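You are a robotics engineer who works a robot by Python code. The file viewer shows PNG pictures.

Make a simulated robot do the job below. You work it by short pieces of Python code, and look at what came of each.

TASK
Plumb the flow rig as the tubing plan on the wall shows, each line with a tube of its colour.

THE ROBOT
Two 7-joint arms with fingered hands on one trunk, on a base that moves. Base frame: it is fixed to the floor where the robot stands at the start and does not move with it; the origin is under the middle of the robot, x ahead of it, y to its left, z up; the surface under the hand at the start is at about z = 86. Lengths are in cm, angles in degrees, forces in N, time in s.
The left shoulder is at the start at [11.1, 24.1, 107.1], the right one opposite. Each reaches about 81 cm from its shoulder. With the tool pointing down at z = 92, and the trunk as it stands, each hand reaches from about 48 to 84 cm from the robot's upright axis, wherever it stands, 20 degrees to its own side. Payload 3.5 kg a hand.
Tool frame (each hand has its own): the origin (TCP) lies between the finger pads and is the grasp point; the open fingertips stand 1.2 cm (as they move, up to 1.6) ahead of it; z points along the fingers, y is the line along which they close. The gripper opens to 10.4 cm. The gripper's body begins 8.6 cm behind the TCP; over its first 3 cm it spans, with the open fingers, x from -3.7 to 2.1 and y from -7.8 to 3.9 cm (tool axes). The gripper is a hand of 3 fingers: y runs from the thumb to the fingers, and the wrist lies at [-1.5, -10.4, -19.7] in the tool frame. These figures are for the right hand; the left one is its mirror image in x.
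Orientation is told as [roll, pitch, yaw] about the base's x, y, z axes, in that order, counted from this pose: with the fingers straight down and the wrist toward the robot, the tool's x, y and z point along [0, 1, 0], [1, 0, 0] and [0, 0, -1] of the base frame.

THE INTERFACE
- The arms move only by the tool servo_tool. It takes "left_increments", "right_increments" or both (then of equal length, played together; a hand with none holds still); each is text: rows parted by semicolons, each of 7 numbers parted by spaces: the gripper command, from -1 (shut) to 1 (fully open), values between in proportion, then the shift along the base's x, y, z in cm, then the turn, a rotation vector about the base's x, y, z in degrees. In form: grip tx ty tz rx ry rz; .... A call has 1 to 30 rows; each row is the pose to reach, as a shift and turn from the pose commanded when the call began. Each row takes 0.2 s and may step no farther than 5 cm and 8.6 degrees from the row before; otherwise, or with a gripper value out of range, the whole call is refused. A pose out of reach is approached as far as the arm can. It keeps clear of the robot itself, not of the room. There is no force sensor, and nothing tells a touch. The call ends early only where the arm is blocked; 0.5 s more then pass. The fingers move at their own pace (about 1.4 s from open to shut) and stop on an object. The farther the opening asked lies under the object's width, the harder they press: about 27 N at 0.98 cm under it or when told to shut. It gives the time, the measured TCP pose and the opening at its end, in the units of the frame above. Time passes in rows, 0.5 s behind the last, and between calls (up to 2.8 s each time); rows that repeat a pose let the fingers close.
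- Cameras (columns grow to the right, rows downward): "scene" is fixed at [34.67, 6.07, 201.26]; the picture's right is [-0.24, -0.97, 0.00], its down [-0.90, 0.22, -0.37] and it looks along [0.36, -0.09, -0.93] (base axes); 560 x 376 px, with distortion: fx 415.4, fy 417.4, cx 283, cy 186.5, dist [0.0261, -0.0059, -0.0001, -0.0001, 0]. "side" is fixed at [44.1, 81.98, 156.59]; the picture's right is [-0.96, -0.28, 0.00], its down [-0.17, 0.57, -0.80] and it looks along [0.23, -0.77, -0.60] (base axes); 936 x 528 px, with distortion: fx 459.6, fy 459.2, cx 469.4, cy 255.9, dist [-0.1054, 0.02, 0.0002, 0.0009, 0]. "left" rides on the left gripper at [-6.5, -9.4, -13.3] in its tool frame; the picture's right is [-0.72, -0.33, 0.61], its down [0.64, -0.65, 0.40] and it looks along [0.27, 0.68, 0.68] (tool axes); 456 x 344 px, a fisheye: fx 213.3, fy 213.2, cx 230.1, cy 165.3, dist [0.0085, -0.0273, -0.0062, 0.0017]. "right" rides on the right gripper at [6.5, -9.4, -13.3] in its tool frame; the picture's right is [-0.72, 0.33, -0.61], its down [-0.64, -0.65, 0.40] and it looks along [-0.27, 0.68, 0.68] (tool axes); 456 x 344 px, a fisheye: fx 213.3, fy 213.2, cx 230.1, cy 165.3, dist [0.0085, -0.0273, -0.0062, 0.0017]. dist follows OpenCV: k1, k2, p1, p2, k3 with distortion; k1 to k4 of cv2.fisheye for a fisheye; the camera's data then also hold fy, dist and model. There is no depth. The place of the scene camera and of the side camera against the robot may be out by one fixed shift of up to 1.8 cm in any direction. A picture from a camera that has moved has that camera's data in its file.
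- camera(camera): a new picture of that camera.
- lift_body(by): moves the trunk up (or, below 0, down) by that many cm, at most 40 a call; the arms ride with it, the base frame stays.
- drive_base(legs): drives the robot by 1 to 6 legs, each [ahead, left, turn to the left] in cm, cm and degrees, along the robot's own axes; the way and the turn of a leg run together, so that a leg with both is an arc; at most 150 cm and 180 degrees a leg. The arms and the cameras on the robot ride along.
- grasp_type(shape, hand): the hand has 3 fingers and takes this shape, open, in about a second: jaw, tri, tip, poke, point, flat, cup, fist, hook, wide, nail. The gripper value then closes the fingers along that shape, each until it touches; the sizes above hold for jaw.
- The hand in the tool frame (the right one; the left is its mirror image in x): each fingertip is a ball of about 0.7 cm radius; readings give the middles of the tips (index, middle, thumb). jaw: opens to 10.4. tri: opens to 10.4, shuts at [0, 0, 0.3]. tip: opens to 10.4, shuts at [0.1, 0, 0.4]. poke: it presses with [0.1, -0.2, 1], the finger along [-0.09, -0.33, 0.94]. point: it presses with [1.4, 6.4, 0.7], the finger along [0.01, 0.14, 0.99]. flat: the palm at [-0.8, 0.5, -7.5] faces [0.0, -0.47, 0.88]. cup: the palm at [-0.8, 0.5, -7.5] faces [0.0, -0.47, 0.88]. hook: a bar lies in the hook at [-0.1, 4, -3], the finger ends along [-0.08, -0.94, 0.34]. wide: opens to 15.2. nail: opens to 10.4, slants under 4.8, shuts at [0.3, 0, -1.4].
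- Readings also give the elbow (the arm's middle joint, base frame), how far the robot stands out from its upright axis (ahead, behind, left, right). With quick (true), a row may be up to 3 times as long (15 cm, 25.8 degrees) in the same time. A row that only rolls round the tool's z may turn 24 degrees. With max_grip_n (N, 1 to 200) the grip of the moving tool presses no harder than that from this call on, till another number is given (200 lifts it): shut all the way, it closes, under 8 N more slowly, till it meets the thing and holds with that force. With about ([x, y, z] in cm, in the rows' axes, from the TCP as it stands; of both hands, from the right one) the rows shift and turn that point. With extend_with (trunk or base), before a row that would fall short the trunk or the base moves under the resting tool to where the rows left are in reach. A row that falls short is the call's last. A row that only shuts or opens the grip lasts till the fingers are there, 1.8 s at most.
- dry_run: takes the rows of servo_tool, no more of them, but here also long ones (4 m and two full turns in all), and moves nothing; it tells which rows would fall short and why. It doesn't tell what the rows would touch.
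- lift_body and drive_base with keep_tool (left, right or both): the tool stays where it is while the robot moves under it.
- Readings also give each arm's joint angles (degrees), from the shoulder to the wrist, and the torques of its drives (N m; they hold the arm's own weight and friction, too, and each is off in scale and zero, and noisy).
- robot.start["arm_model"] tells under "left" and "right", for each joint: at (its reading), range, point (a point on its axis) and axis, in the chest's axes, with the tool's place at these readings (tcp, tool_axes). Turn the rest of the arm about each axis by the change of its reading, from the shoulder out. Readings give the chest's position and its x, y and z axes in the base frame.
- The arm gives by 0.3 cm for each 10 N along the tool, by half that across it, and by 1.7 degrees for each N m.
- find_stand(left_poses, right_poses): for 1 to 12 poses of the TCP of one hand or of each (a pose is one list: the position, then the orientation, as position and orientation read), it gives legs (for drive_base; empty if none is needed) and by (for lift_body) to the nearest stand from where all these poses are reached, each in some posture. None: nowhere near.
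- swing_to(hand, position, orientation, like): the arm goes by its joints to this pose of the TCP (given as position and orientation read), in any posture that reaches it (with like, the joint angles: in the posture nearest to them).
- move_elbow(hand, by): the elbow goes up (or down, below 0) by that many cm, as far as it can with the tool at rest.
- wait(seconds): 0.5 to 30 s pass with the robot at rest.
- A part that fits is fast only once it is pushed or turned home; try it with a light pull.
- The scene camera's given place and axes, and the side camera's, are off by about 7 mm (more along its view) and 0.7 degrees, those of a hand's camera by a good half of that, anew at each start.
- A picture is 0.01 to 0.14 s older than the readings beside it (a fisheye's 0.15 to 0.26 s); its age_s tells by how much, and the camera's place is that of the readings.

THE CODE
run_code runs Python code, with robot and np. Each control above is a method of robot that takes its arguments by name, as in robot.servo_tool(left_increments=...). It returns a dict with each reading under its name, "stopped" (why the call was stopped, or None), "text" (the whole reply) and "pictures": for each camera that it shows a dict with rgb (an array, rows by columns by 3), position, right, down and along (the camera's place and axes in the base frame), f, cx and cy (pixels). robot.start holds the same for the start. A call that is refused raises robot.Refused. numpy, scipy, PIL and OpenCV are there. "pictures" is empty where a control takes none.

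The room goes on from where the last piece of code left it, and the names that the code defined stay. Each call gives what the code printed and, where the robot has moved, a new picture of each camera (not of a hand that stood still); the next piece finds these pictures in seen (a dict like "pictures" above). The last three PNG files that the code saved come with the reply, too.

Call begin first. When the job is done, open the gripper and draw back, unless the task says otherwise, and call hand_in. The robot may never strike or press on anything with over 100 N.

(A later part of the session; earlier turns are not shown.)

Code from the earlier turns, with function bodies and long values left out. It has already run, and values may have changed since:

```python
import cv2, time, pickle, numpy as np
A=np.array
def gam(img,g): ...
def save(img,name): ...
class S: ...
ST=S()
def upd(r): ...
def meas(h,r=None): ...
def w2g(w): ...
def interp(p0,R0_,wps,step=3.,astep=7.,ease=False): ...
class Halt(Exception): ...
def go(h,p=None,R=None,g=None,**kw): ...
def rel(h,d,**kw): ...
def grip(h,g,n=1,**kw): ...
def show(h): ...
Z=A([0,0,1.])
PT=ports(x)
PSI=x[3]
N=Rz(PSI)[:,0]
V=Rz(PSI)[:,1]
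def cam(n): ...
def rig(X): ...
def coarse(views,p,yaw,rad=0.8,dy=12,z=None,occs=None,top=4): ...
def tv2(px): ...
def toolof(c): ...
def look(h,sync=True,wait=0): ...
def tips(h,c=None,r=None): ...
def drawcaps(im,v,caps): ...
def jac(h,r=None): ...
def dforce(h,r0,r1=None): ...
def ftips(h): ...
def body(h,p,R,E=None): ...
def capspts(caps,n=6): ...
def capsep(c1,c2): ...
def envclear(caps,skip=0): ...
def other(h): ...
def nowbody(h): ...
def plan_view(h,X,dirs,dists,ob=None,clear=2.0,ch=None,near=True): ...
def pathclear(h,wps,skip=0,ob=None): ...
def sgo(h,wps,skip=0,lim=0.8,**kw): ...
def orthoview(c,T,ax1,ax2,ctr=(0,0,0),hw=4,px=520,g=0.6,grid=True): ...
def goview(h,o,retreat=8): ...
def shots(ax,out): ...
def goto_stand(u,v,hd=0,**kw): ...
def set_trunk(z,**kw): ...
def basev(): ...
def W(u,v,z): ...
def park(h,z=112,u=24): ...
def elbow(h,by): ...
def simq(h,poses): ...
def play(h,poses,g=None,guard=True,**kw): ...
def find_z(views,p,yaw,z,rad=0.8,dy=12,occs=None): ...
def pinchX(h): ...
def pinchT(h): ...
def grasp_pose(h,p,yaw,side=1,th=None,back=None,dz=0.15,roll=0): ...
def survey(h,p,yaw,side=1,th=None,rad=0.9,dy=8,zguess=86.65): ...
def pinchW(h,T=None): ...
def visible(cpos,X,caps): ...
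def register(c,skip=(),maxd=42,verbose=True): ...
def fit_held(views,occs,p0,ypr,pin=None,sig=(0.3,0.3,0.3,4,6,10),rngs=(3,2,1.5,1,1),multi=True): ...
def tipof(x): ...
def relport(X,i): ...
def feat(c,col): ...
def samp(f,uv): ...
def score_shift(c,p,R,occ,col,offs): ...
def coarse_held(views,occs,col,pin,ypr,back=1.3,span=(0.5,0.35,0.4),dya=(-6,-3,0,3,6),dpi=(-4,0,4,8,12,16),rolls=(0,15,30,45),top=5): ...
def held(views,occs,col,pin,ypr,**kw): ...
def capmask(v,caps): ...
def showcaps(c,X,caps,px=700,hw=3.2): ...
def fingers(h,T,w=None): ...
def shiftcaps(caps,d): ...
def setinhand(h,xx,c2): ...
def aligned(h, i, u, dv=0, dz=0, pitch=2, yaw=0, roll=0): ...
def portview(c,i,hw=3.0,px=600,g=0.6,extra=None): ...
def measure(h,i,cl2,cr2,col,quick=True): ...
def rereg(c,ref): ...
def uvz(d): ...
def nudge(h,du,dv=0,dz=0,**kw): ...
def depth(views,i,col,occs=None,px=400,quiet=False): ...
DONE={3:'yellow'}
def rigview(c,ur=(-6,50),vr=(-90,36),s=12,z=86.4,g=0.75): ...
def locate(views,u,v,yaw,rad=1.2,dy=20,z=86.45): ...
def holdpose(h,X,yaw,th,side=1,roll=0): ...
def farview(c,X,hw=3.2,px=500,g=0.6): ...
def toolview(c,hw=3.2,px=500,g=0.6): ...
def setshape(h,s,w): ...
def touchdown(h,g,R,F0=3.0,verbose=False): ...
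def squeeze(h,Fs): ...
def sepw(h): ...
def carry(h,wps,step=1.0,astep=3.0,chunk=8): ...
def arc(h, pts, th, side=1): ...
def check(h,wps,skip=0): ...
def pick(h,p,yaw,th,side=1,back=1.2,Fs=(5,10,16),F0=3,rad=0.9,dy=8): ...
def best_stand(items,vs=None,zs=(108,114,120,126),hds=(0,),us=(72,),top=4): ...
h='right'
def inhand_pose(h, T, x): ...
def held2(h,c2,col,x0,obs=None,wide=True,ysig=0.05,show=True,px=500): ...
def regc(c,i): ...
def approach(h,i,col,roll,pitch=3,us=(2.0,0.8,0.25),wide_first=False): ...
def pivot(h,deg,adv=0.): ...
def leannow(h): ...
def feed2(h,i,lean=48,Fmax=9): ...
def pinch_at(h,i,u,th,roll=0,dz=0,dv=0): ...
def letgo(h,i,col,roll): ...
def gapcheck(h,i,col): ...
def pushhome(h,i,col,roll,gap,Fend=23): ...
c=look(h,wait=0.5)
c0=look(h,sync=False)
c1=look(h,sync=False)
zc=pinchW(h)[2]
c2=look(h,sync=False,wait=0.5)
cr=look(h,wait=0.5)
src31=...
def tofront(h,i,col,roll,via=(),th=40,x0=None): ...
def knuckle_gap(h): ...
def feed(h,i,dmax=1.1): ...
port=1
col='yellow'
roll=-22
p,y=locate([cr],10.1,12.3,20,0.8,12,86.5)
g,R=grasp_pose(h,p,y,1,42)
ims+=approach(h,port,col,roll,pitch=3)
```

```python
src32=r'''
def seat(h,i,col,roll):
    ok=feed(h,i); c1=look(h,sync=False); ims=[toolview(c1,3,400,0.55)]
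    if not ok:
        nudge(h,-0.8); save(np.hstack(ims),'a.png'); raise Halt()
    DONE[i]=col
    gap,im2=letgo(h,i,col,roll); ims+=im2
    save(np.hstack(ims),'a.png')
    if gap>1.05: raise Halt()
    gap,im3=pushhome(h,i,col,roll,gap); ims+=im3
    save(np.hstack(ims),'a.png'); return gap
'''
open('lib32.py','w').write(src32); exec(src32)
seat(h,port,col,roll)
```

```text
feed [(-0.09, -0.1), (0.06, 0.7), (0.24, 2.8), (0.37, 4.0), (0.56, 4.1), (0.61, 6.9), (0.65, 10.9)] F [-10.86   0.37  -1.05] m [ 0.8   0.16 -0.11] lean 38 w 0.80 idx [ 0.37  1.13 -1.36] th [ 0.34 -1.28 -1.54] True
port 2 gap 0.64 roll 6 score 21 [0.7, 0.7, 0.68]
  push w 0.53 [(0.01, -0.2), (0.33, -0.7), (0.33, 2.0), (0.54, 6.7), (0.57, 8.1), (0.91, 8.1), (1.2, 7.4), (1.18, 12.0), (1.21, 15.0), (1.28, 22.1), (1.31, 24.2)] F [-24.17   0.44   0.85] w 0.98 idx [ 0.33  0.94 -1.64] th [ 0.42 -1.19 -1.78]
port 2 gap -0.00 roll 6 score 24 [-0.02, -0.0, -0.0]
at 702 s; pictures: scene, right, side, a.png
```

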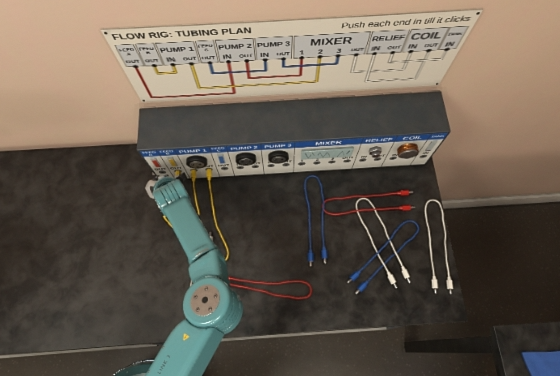

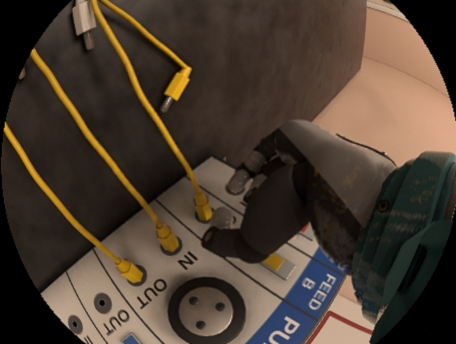

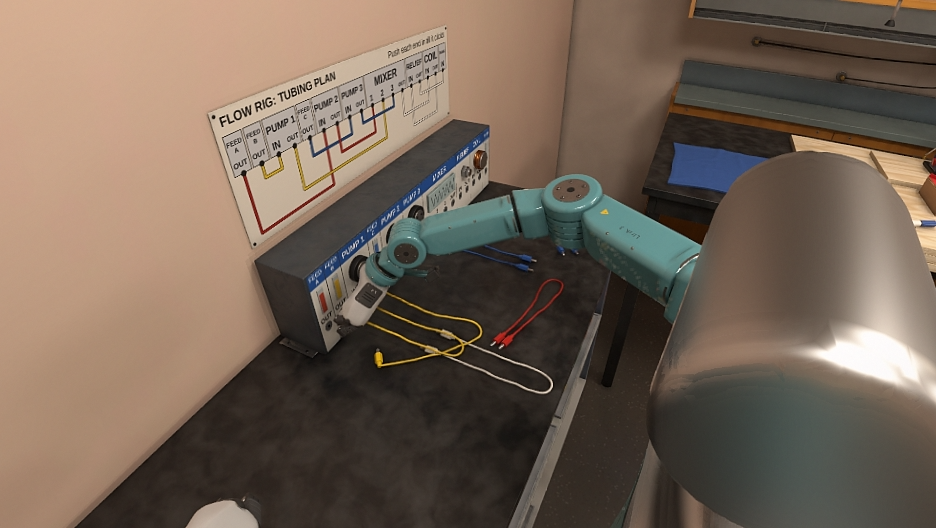

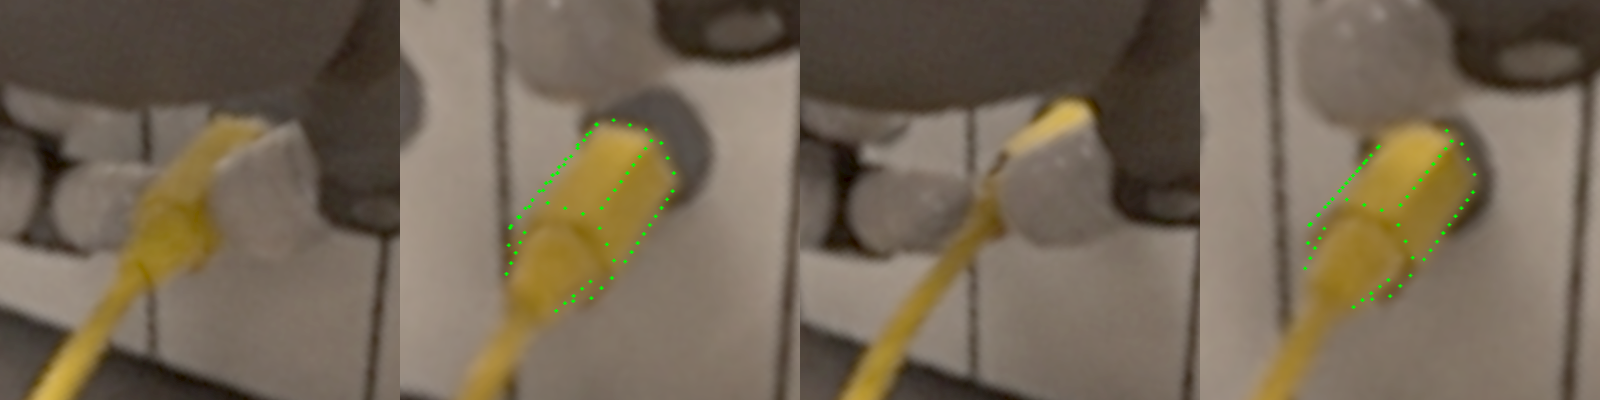

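```python
nudge(h,-6,0,5); park('right')
scn=cam('scene')
pa,ya=locate([scn],29.0,-15.2,77,0.6,8); pb,yb=locate([scn],30.8,-15.2,77,0.6,8)
for hh,ro in (('left',-9),('right',-22)):
  for nm,pq in (('a',pa),('b',pb-6.5*N)):
    its=[(hh,*grasp_pose(hh,pq,ya,1,42)),(hh,*holdpose(hh,PT[0]-1.5*N,PSI,34,1,ro)),(hh,*holdpose(hh,PT[0]-3*N,PSI,48,1,ro))]
    print(hh,nm,best_stand(its,vs=range(-60,20,5),zs=(114,120,126),hds=(0,)))
save(rigview(scn,(-3,48),(-50,20),18),'a.png')
```

```text
plug [ 29.3  -15.02] 65.3 [6.27, 58.8, 70.9]
plug [ 30.92 -15.01] 75.0 [6.17, 56.4, 71.0]
left a [(17, 72, -20, 0, 120), (13, 72, -15, 0, 120), (13, 72, -20, 0, 114), (13, 72, -25, 0, 114)]
left b []
right a [(30, 72, 5, 0, 114), (25, 72, 10, 0, 114), (20, 72, 10, 0, 120), (19, 72, 15, 0, 114)]
right b [(28, 72, 10, 0, 114), (25, 72, 5, 0, 114), (22, 72, 15, 0, 114), (22, 72, 10, 0, 120)]
at 706 s; pictures: scene, right, side, a.png
```

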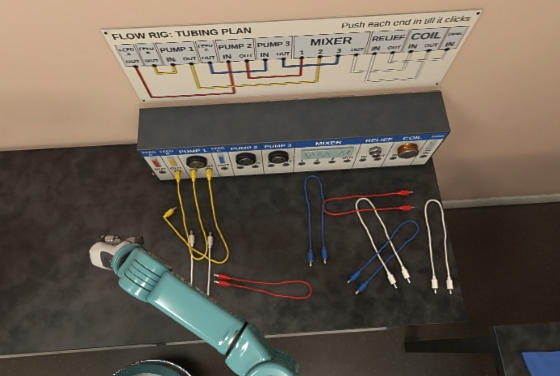

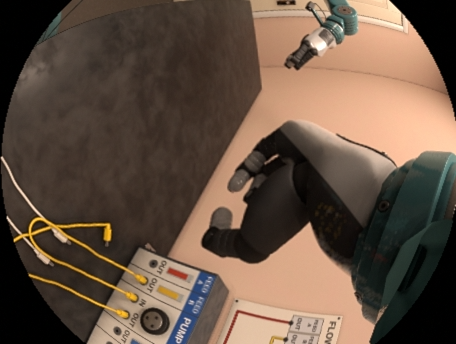

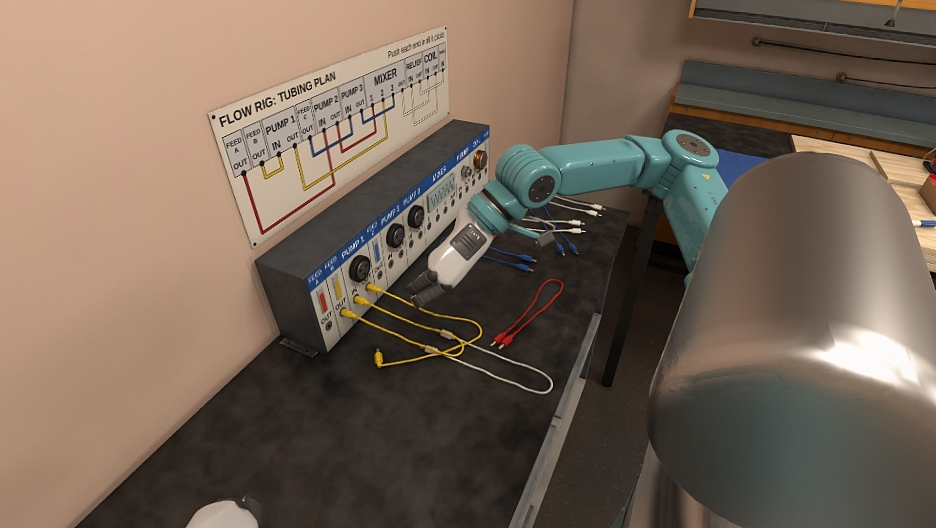

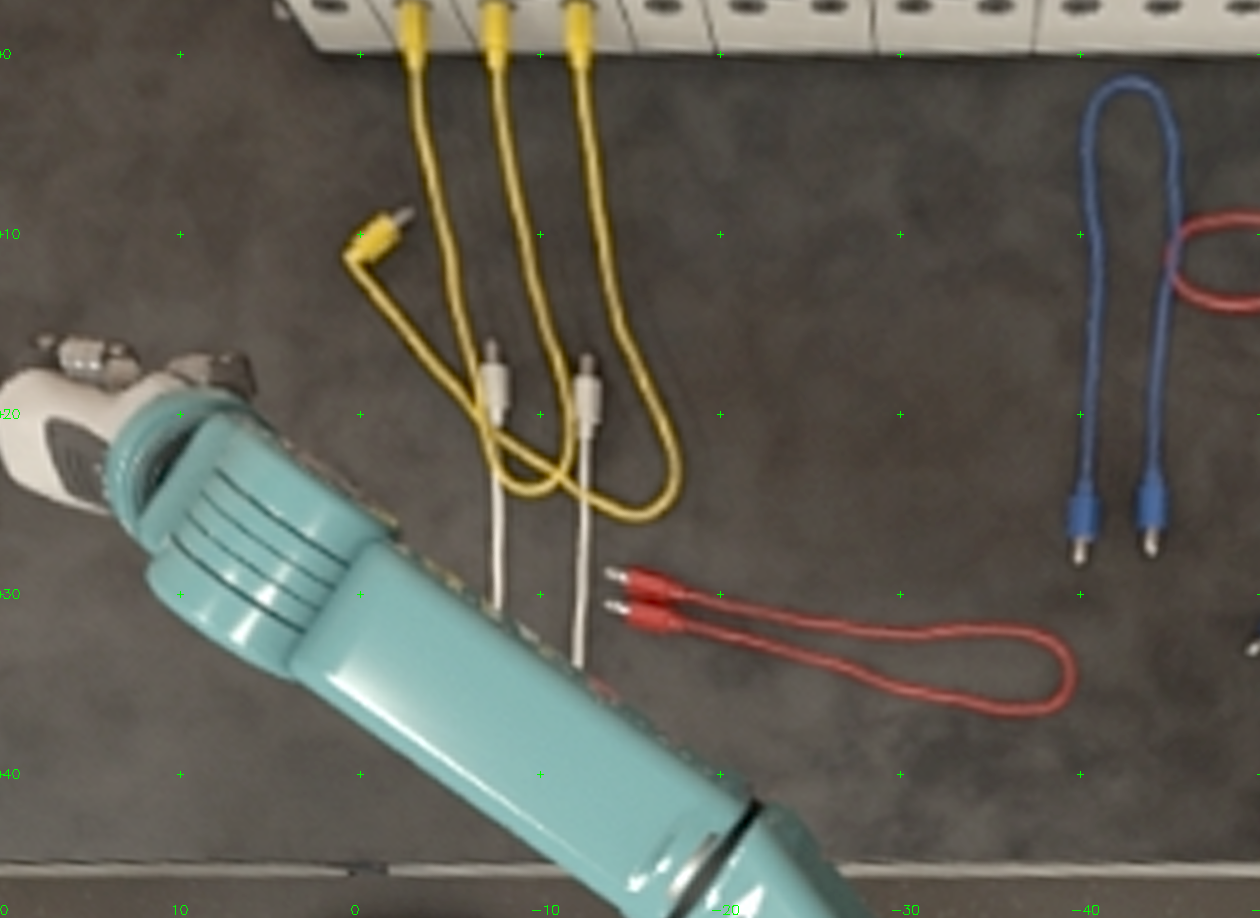

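```python
goto_stand(72,6); set_trunk(116)
h='right'; setshape(h,'tip',2.0)
g,R=holdpose(h,W(32.7,-19.3,86.6),PSI+76,5,-1)
check(h,[(g+Z*8,R),(g,R),(g-7*N,R)])
sgo(h,[(g+Z*6,R)]); c=look(h,wait=0.5); show(h)
pa,ya=locate([c],29.2,-15.1,75,0.6,8,86.6); pb,yb=locate([c],30.9,-15.0,75,0.6,8,86.6)
save(rigview(c,(22,42),(-30,-8),30,86.4),'a.png')
```

```text
drive None [ 20.44  63.72 -10.  ] -> [17.89, 47.89, -10.3]
stand [72.11  6.23] -0.70793612015113
lift None [23.84, 46.92, 116.0] [0.9715, -0.1688, -0.1667] [-25.3, 50.1]
margins [-6, -2, -15] clear [30.4, -0.1] right hand would fall short: row 2, 3, 4, 5, 6 (row 2: joint 4 at its end (1 is at the shoulder); short by 0.9 cm and 5.0 degrees; the last pose is in reach with the trunk moved by 10.0 cm; with extend_with the robot looks for a place from which the rows are in reach)
right fingertips at the last pose, as now bent (base frame): [[47.2, 16.7, 86.5], [44.8, 16.3, 91.6], [44.1, 18.0, 86.6]]
dry: right hand would fall short: row 2, 3, 4 (row 2: joint 4 at its end (1 is at the shoulder); short by 1.1 cm and 6.0 degrees; the last pose is in reach with the trunk moved by 5.0 cm; with extend_with the robot looks for a place from which the rows are in reach)
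right fingertips at the last pose, as now bent (base frame): [[54.1, 15.5, 92.5], [51.7, 15.1, 97.6], [51.0, 16.8, 92.6]]
Traceback (most recent call last):
  File "code81", line 6, in <module>
    sgo(h,[(g+Z*6,R)]); c=look(h,wait=0.5); show(h)
    ~~~^^^^^^^^^^^^^^^
Halt
at 712 s; pictures: scene, right, left, side
```

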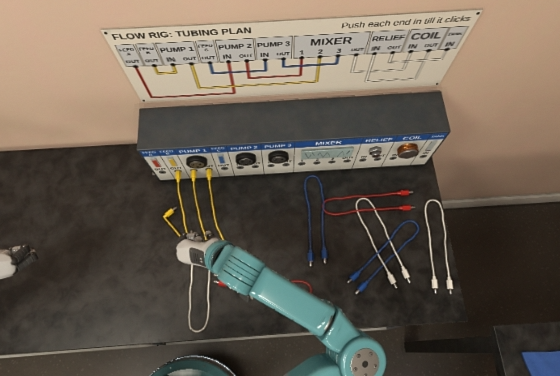

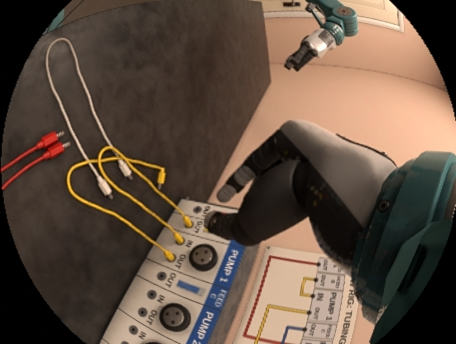

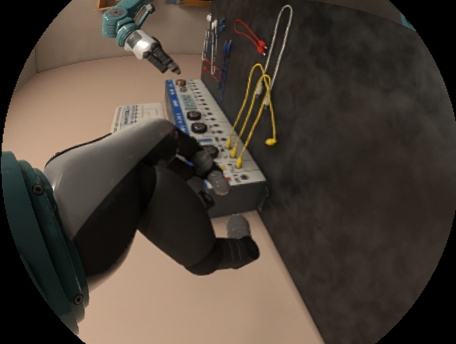

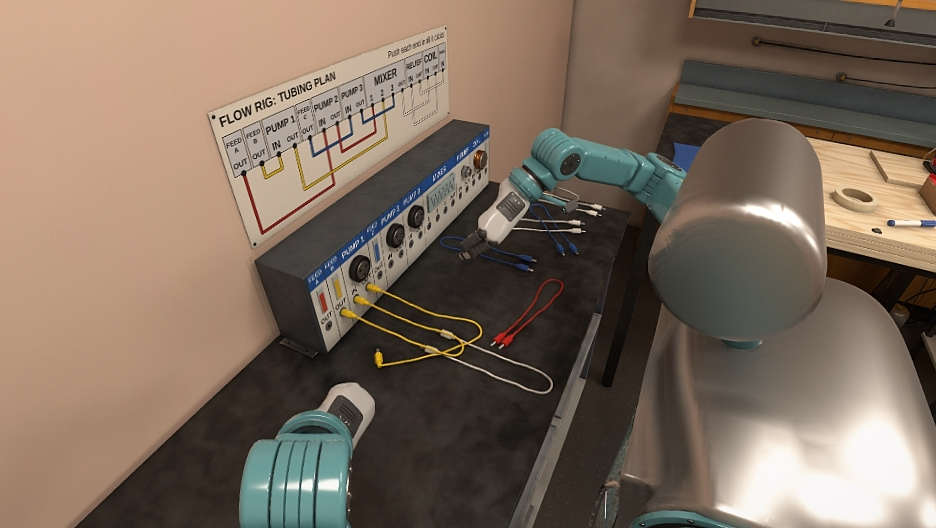

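```python
g,R=holdpose(h,W(32.8,-19.3,86.6),PSI+76,35,1)
check(h,[(g+Z*8,R),(g,R),(g-7*N,R)])
sgo(h,[(g+Z*7+V*5,R)]); c=look(h,wait=0.5); show(h)
pa,ya=locate([c],29.2,-15.1,75,0.6,8,86.6); pb,yb=locate([c],30.9,-15.0,75,0.6,8,86.6)
save(rigview(c,(22,42),(-30,-8),30,86.4),'a.png')
```

```text
margins [24, 23, 26] clear [30.6, -0.1] every row is in reach

right p [53.25, 20.78, 93.97] o [-35.1, 0.1, 156.6] w 1.72 q [66.9, 58.0, -55.7, 103.5, 124.5, -95.9, -132.3] el [33.61, -3.93, 107.39] | base [17.88, 47.84, -10.3] chest [23.96, 46.94, 115.93] [0.9713, -0.1688, -0.1675] t 715.7
plug [ 29.13 -14.97] 74.2 [5.89, 62.8, 68.2]
plug [ 30.83 -15.01] 79.6 [5.05, 39.3, 63.3]
at 716 s; pictures: scene, right, side, a.png
```

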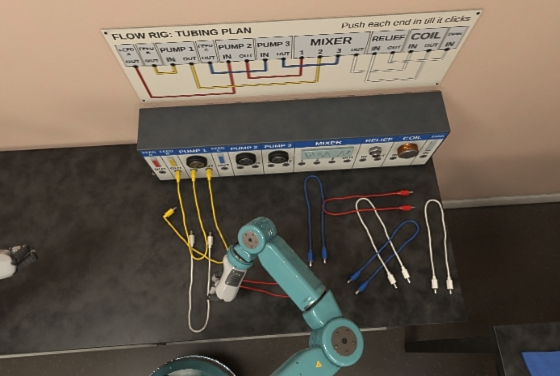

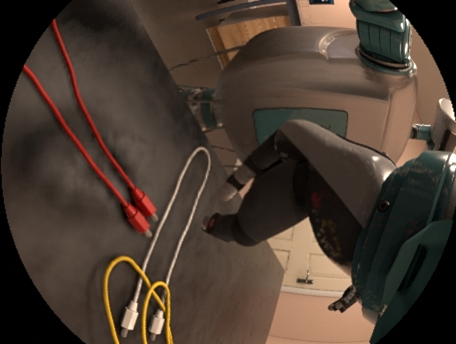

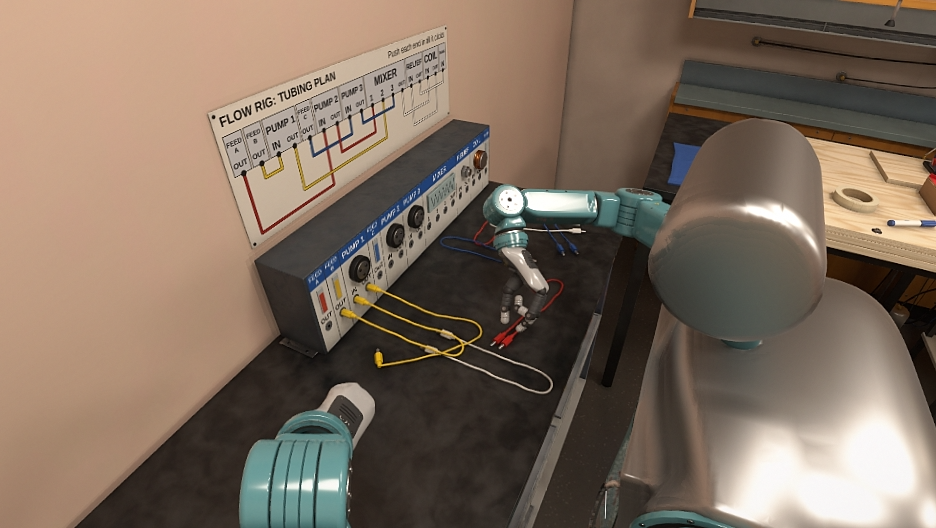

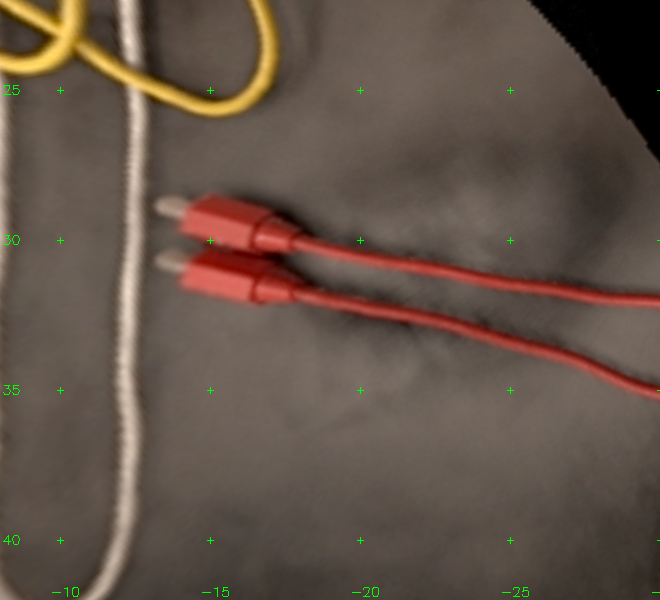

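```python
grip(h,w2g(3.0)); s=sepw(h)/2; print(s)
g,R=holdpose(h,W(31.15+s,-19.4,86.7),PSI+77,35,1)
go(h,g+Z*3,R); touchdown(h,g,R,F0=2.5); c0=look(h,sync=False)
rel(h,[0,0,0.3]); rel(h,-2.5*N,step=0.6); c1=look(h,sync=False)
rel(h,0.9*N,step=0.6); rel(h,3.0*V,step=0.8); c2=look(h,sync=False); rel(h,-6.0*N,step=0.8); rel(h,1.0*N); 
rel(h,Z*7+V*3+N*2); c=look(h,wait=0.5)
save(np.hstack([toolview(k,5,330,0.6) for k in (c0,c1,c2)]+[rigview(c,(22,44),(-30,-8),15,86.6)]),'a.png')
```

```text
2.215
touch dz -0.20 at [-0.21 -0.15  0.27] F [-0.3  -0.22  7.52] w 2.66 idx [-0.01  2.16  0.33] th [-0.15 -2.3   0.29]
at 732 s; pictures: scene, right, side, a.png
```

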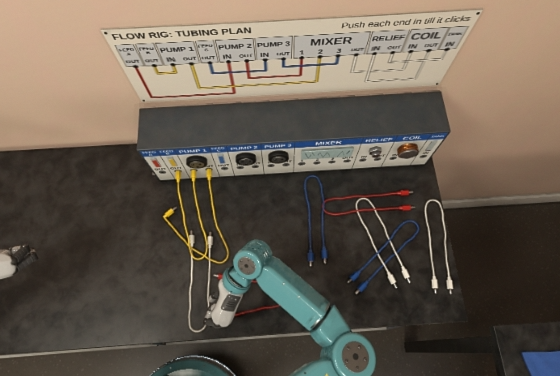

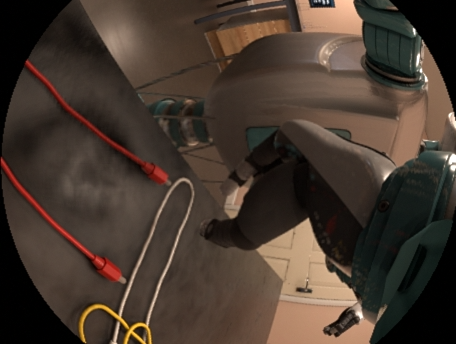

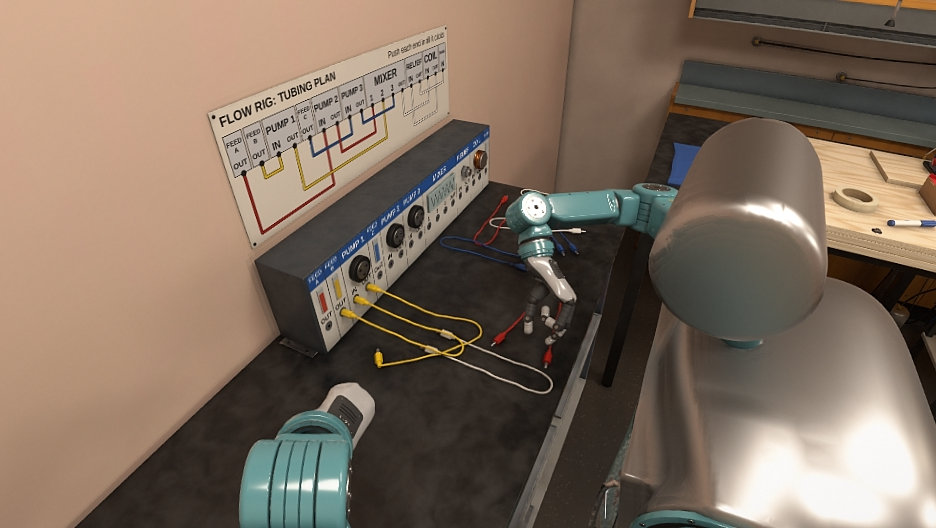

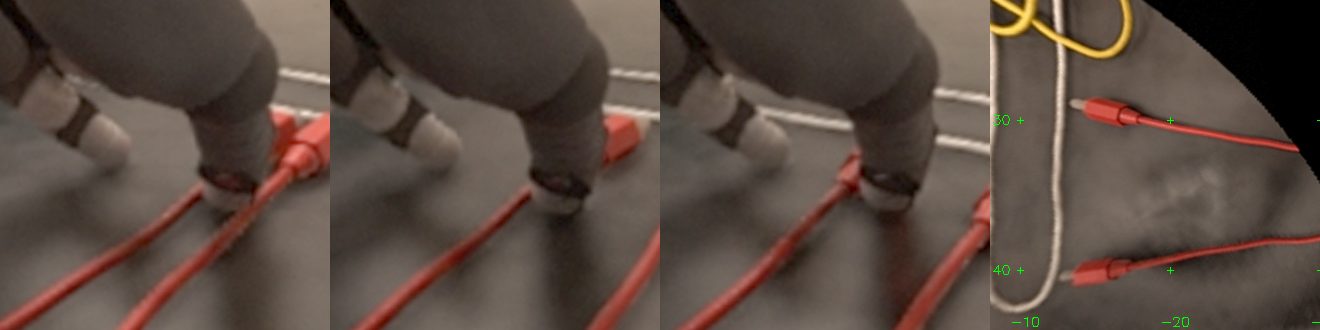

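```python
pb,yb=locate([c],40.2,-14.3,102,0.8,8,86.6)
rel(h,Z*3); setshape(h,'nail',2.4)
g,R=grasp_pose(h,pb,yb,1,42)
port=0; col='red'; roll=-22
via=[holdpose(h,W(36,-4,91),PSI+75,42),holdpose(h,W(24,3,93),PSI+35,42,1,-5),holdpose(h,W(14,2,93.5),PSI+10,42,1,-18)]
check(h,[(g+Z*8,R),(g,R)]+via+[holdpose(h,PT[port]-1.5*N,PSI,34,1,roll),holdpose(h,PT[port]-3*N,PSI,48,1,roll)])
```

```text
plug [ 40.19 -14.26] 98.5 [4.72, 57.2, 66.3]
margins [18, 16, 30, 33, 46, 27, 41] clear [18.4, -1.6] every row is in reach
at 735 s; pictures: scene, right, side
```

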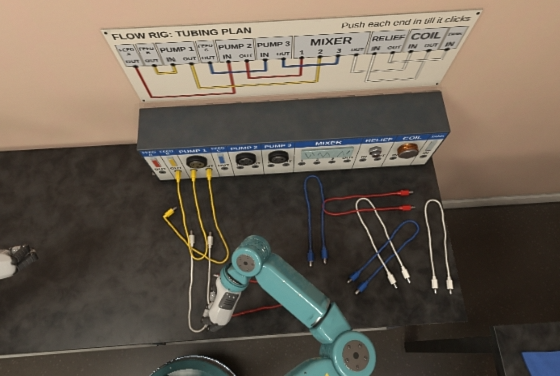

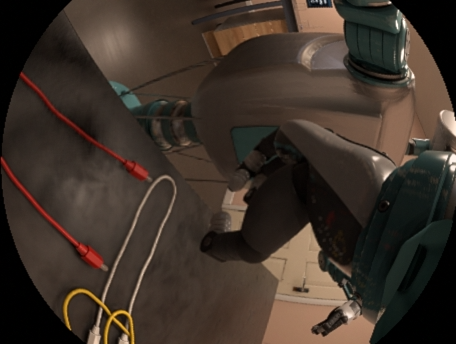

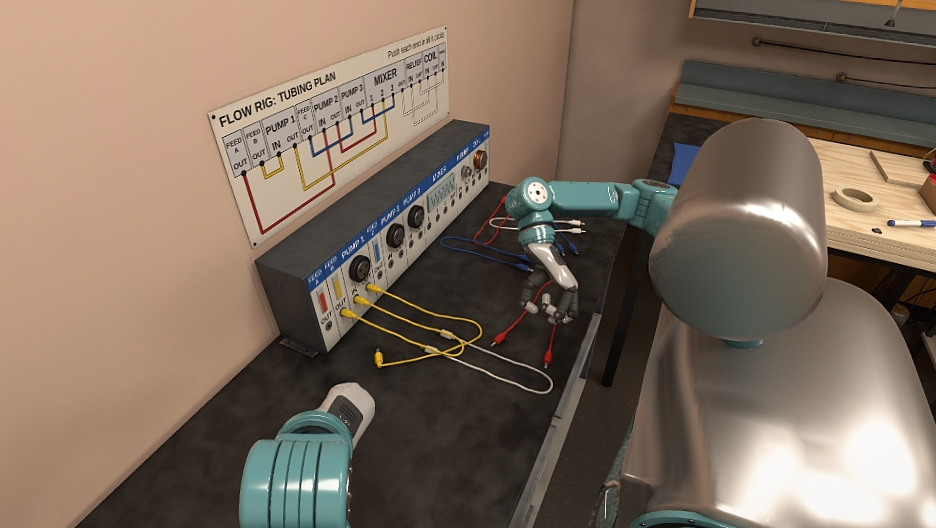

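```python
s=open('lib18.py').read().replace("        go(h,g+off,R)","        while rig(g+off)[0]>41.5: off+=0.5*N\n        go(h,g+off,R)")
open('lib18.py','w').write(s); exec(s)
pp,yy,ims=pick(h,pb,yb,42,1,back=1.5,Fs=(5,10,18))
rel(h,[0,0,3],step=0.6); print(ftips(h)); save(np.hstack(ims),'a.png')
ims=tofront(h,port,col,roll,via=via)
ims+=approach(h,port,col,roll,pitch=3)
save(np.hstack(ims),'b.png')
```

```text
survey [45.78 22.66 86.49 88.37 -0.3 ] moved [-0.16  0.28 -0.16] inl 151 188
touch dz -0.20 at [-0.13 -0.06  0.14] F [0.09 0.05 4.54] w 2.45 idx [ 0.28  1.88 -1.38] th [ 0.15 -2.   -1.45]
squeezed (5, 10, 18) w 0.99 idx [ 0.29  1.06 -1.42] th [ 0.2  -1.33 -1.62]
w 0.89 idx [ 0.29  1.06 -1.42] th [ 0.31 -1.39 -1.51]
margins [31, 33, 46, 44] clear [18.4, 1.7] every row is in reach

inhand [ 1.11 -0.18 -0.11  0.74 29.75  7.71] scores [20.3 19.6 19.6 19.1 18.4] inl 28 40 tip(tool) [-1.96 -0.15 -0.06] sd [0.04 0.09 0.02]
w 0.85 idx [ 0.29  1.11 -1.38] th [ 0.17 -1.36 -1.5 ] tip [ 5.18 -0.23  0.74] ports 0
 u 2.0 tip [ 1.72 -0.08  0.04] ports 0 shift [-0.09 -0.19 -0.02] x [ 1.21 -0.19 -0.17 -0.83 29.42  9.56]
 u 0.8 tip [ 1.23 -0.13 -0.02] ports 0 shift [-0.09 -0.19 -0.02] x [ 1.05 -0.19 -0.2  -2.84 30.06 10.46]
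 u 0.25 tip [ 0.16 -0.04 -0.01] ports 0 shift [-0.09 -0.19 -0.02] x [ 1.01 -0.19 -0.21 -3.82 29.71 10.39]
at 770 s; pictures: scene, right, side, a.png, b.png
```

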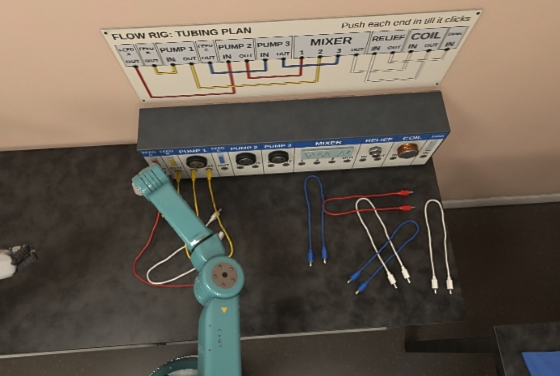

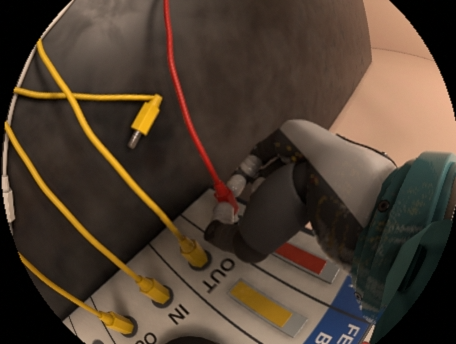

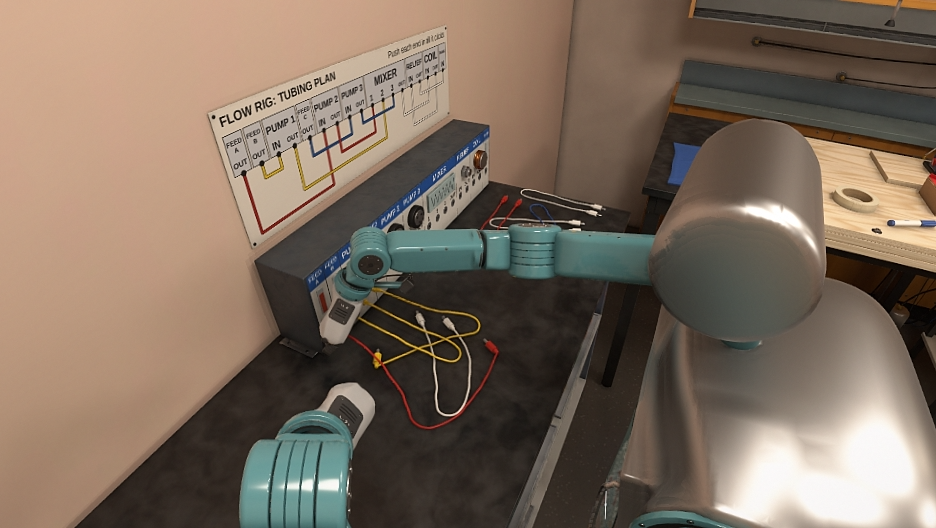

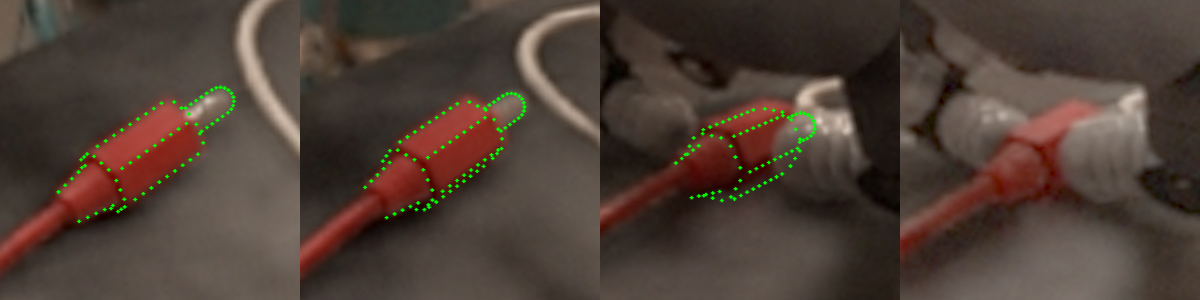

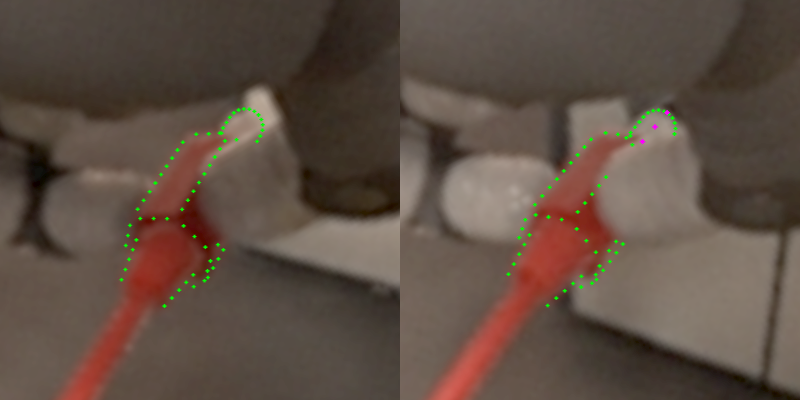

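```python
import inspect,glob,os
print(os.getcwd())
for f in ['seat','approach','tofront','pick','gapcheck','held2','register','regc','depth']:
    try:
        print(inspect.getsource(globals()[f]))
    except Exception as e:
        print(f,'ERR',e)
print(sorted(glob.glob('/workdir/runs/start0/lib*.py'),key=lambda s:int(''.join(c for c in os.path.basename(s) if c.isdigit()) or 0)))
```

```text
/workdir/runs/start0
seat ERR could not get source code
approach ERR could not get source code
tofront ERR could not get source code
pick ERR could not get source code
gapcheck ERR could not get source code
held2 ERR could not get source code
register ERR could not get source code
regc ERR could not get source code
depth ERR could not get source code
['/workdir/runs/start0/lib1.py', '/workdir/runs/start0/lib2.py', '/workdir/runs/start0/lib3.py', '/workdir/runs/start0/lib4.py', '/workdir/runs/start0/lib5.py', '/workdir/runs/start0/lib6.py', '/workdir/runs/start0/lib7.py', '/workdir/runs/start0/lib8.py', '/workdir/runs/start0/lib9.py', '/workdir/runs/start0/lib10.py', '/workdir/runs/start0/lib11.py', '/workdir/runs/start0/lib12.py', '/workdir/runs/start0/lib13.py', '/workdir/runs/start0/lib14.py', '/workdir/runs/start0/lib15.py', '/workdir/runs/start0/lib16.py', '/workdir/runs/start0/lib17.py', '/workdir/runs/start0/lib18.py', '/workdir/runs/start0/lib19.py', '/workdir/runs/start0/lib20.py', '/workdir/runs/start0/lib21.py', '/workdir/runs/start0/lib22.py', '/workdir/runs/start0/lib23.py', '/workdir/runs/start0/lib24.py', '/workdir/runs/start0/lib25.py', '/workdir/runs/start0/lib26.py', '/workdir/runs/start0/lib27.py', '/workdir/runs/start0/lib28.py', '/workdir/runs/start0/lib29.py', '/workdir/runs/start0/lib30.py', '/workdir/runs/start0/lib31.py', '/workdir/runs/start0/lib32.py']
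at 770 s; pictures: none, as the robot has not moved
```

```python
import ast
defs={}
for k in range(1,33):
    src=open(f'lib{k}.py').read()
    try: t=ast.parse(src)
    except Exception as e: print(k,e); continue
    for n in t.body:
        if isinstance(n,(ast.FunctionDef,ast.ClassDef)):
            defs[n.name]=(k,ast.get_source_segment(src,n))
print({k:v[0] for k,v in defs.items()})
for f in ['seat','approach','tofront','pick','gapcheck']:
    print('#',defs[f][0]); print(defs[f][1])
```

```text
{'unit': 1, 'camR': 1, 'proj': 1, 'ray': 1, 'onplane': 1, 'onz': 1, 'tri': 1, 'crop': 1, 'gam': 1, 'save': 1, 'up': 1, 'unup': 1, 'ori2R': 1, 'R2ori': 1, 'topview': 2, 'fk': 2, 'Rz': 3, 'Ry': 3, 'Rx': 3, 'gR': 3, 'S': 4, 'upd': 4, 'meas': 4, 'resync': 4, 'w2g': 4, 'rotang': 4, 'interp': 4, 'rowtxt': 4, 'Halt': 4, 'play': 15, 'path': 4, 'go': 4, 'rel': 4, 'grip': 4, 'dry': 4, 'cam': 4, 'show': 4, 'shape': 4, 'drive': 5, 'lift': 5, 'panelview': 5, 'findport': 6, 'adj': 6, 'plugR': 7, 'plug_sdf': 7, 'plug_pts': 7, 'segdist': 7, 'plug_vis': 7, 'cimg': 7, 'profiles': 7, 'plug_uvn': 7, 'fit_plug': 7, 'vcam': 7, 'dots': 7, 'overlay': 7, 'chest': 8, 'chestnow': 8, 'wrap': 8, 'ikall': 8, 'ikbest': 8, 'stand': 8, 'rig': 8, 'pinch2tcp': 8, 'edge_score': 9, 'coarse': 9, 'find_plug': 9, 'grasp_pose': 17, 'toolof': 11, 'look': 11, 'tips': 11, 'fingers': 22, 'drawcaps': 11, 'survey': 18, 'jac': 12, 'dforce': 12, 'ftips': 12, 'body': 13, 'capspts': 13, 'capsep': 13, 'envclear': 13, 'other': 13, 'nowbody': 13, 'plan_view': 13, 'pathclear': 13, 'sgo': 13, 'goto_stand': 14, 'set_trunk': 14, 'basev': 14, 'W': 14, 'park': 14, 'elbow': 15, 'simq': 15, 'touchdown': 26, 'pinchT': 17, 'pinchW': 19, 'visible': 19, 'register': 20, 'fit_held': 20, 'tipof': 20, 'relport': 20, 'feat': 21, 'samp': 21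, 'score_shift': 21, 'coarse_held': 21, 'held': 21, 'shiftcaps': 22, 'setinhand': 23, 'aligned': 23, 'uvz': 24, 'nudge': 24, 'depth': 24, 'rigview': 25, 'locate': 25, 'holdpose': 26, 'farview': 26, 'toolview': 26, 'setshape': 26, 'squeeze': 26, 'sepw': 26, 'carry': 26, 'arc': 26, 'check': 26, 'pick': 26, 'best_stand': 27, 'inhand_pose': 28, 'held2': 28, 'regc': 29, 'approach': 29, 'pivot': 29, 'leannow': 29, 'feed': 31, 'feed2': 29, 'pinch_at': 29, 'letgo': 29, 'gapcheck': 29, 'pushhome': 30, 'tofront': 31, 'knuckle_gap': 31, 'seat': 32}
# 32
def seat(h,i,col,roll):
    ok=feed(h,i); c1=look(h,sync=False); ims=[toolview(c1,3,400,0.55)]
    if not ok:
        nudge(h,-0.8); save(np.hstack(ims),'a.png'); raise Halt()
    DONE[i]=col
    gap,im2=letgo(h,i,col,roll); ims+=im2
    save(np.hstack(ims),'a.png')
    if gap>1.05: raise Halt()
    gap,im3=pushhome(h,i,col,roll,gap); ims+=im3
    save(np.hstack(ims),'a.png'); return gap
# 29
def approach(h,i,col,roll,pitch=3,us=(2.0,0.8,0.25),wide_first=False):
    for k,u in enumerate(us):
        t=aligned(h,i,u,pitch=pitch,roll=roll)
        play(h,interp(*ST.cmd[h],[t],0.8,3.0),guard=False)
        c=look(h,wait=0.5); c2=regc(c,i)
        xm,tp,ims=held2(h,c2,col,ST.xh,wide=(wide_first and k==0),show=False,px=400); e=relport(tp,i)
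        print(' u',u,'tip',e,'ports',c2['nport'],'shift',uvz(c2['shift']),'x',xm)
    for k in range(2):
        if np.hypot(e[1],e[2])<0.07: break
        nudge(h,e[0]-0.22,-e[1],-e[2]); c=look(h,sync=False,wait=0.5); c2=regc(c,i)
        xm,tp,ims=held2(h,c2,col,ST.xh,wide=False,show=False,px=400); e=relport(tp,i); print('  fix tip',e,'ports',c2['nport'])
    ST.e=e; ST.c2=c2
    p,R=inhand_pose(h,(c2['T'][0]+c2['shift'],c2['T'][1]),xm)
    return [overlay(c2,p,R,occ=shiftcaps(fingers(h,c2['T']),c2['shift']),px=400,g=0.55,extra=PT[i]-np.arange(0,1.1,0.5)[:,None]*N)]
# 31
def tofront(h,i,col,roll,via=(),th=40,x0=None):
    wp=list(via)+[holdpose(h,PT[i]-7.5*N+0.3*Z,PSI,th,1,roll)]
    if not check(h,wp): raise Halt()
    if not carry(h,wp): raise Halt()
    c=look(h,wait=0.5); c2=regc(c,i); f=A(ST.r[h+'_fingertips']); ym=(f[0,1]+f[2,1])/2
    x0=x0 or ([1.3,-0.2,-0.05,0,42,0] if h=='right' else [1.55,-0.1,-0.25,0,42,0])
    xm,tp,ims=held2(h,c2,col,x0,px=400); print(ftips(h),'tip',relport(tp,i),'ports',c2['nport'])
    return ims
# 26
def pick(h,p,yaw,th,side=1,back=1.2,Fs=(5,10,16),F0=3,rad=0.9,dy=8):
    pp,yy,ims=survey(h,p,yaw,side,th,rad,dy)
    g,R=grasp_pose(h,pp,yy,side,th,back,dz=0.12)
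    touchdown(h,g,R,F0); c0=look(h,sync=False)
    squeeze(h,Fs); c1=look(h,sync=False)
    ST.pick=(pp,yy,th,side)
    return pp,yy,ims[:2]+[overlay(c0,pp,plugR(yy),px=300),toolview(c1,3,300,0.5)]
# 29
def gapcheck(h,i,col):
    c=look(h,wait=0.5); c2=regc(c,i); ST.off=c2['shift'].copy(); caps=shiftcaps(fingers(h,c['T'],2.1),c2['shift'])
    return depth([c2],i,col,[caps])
at 770 s; pictures: none, as the robot has not moved
```

```python
print(defs['held2'][1][:1500])
import dis
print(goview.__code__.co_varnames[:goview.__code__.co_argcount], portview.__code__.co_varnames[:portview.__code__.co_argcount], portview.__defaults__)
scn=cam('scene'); save(rigview(scn),'a.png')
c=look('right',sync=False); cl=cam('left'); sd=cam('side')
save(np.hstack([cv2.resize(gam(c['rgb'],0.7),None,fx=2,fy=2,interpolation=cv2.INTER_CUBIC),cv2.resize(gam(cl['rgb'],0.7),None,fx=2,fy=2,interpolation=cv2.INTER_CUBIC)]),'b.png')
save(np.hstack([farview(c,PT[0]-1.0*N,3.5,600),farview(sd,PT[0]-1.0*N,8,600)]),'c.png')
print(h,port,col,roll,ST.e,ST.off,uvz(ST.off),ftips(h))
```

```text
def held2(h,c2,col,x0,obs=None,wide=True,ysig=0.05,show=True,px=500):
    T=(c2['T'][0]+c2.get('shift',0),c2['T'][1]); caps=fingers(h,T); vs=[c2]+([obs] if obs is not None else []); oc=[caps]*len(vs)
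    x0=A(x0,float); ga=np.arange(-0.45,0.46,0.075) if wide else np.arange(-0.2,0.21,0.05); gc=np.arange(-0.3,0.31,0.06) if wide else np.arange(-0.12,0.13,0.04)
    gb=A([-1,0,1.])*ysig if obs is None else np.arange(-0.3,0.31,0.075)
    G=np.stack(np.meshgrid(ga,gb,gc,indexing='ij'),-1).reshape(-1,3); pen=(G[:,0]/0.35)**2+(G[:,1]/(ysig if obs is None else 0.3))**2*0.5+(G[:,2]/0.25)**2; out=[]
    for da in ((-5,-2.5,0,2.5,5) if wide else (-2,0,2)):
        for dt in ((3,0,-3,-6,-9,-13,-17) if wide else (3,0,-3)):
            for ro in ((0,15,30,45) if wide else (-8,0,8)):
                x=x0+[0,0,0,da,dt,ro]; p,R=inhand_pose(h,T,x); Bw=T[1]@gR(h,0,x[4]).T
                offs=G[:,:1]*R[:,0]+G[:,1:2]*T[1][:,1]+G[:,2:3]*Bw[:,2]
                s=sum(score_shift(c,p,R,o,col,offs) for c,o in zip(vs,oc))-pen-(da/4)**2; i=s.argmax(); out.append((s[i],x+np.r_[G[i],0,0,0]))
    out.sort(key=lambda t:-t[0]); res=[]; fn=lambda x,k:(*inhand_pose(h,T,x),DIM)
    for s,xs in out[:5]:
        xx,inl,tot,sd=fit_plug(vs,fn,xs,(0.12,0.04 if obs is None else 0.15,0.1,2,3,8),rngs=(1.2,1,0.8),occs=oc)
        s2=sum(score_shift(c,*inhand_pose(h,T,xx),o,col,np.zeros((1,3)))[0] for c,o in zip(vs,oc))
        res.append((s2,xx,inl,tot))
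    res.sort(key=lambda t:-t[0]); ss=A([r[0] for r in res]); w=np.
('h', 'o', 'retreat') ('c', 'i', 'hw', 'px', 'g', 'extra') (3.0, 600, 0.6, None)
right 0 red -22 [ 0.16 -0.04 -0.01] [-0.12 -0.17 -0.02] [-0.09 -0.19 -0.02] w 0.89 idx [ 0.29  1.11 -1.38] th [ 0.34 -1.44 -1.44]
at 770 s; pictures: a.png, b.png, c.png
```

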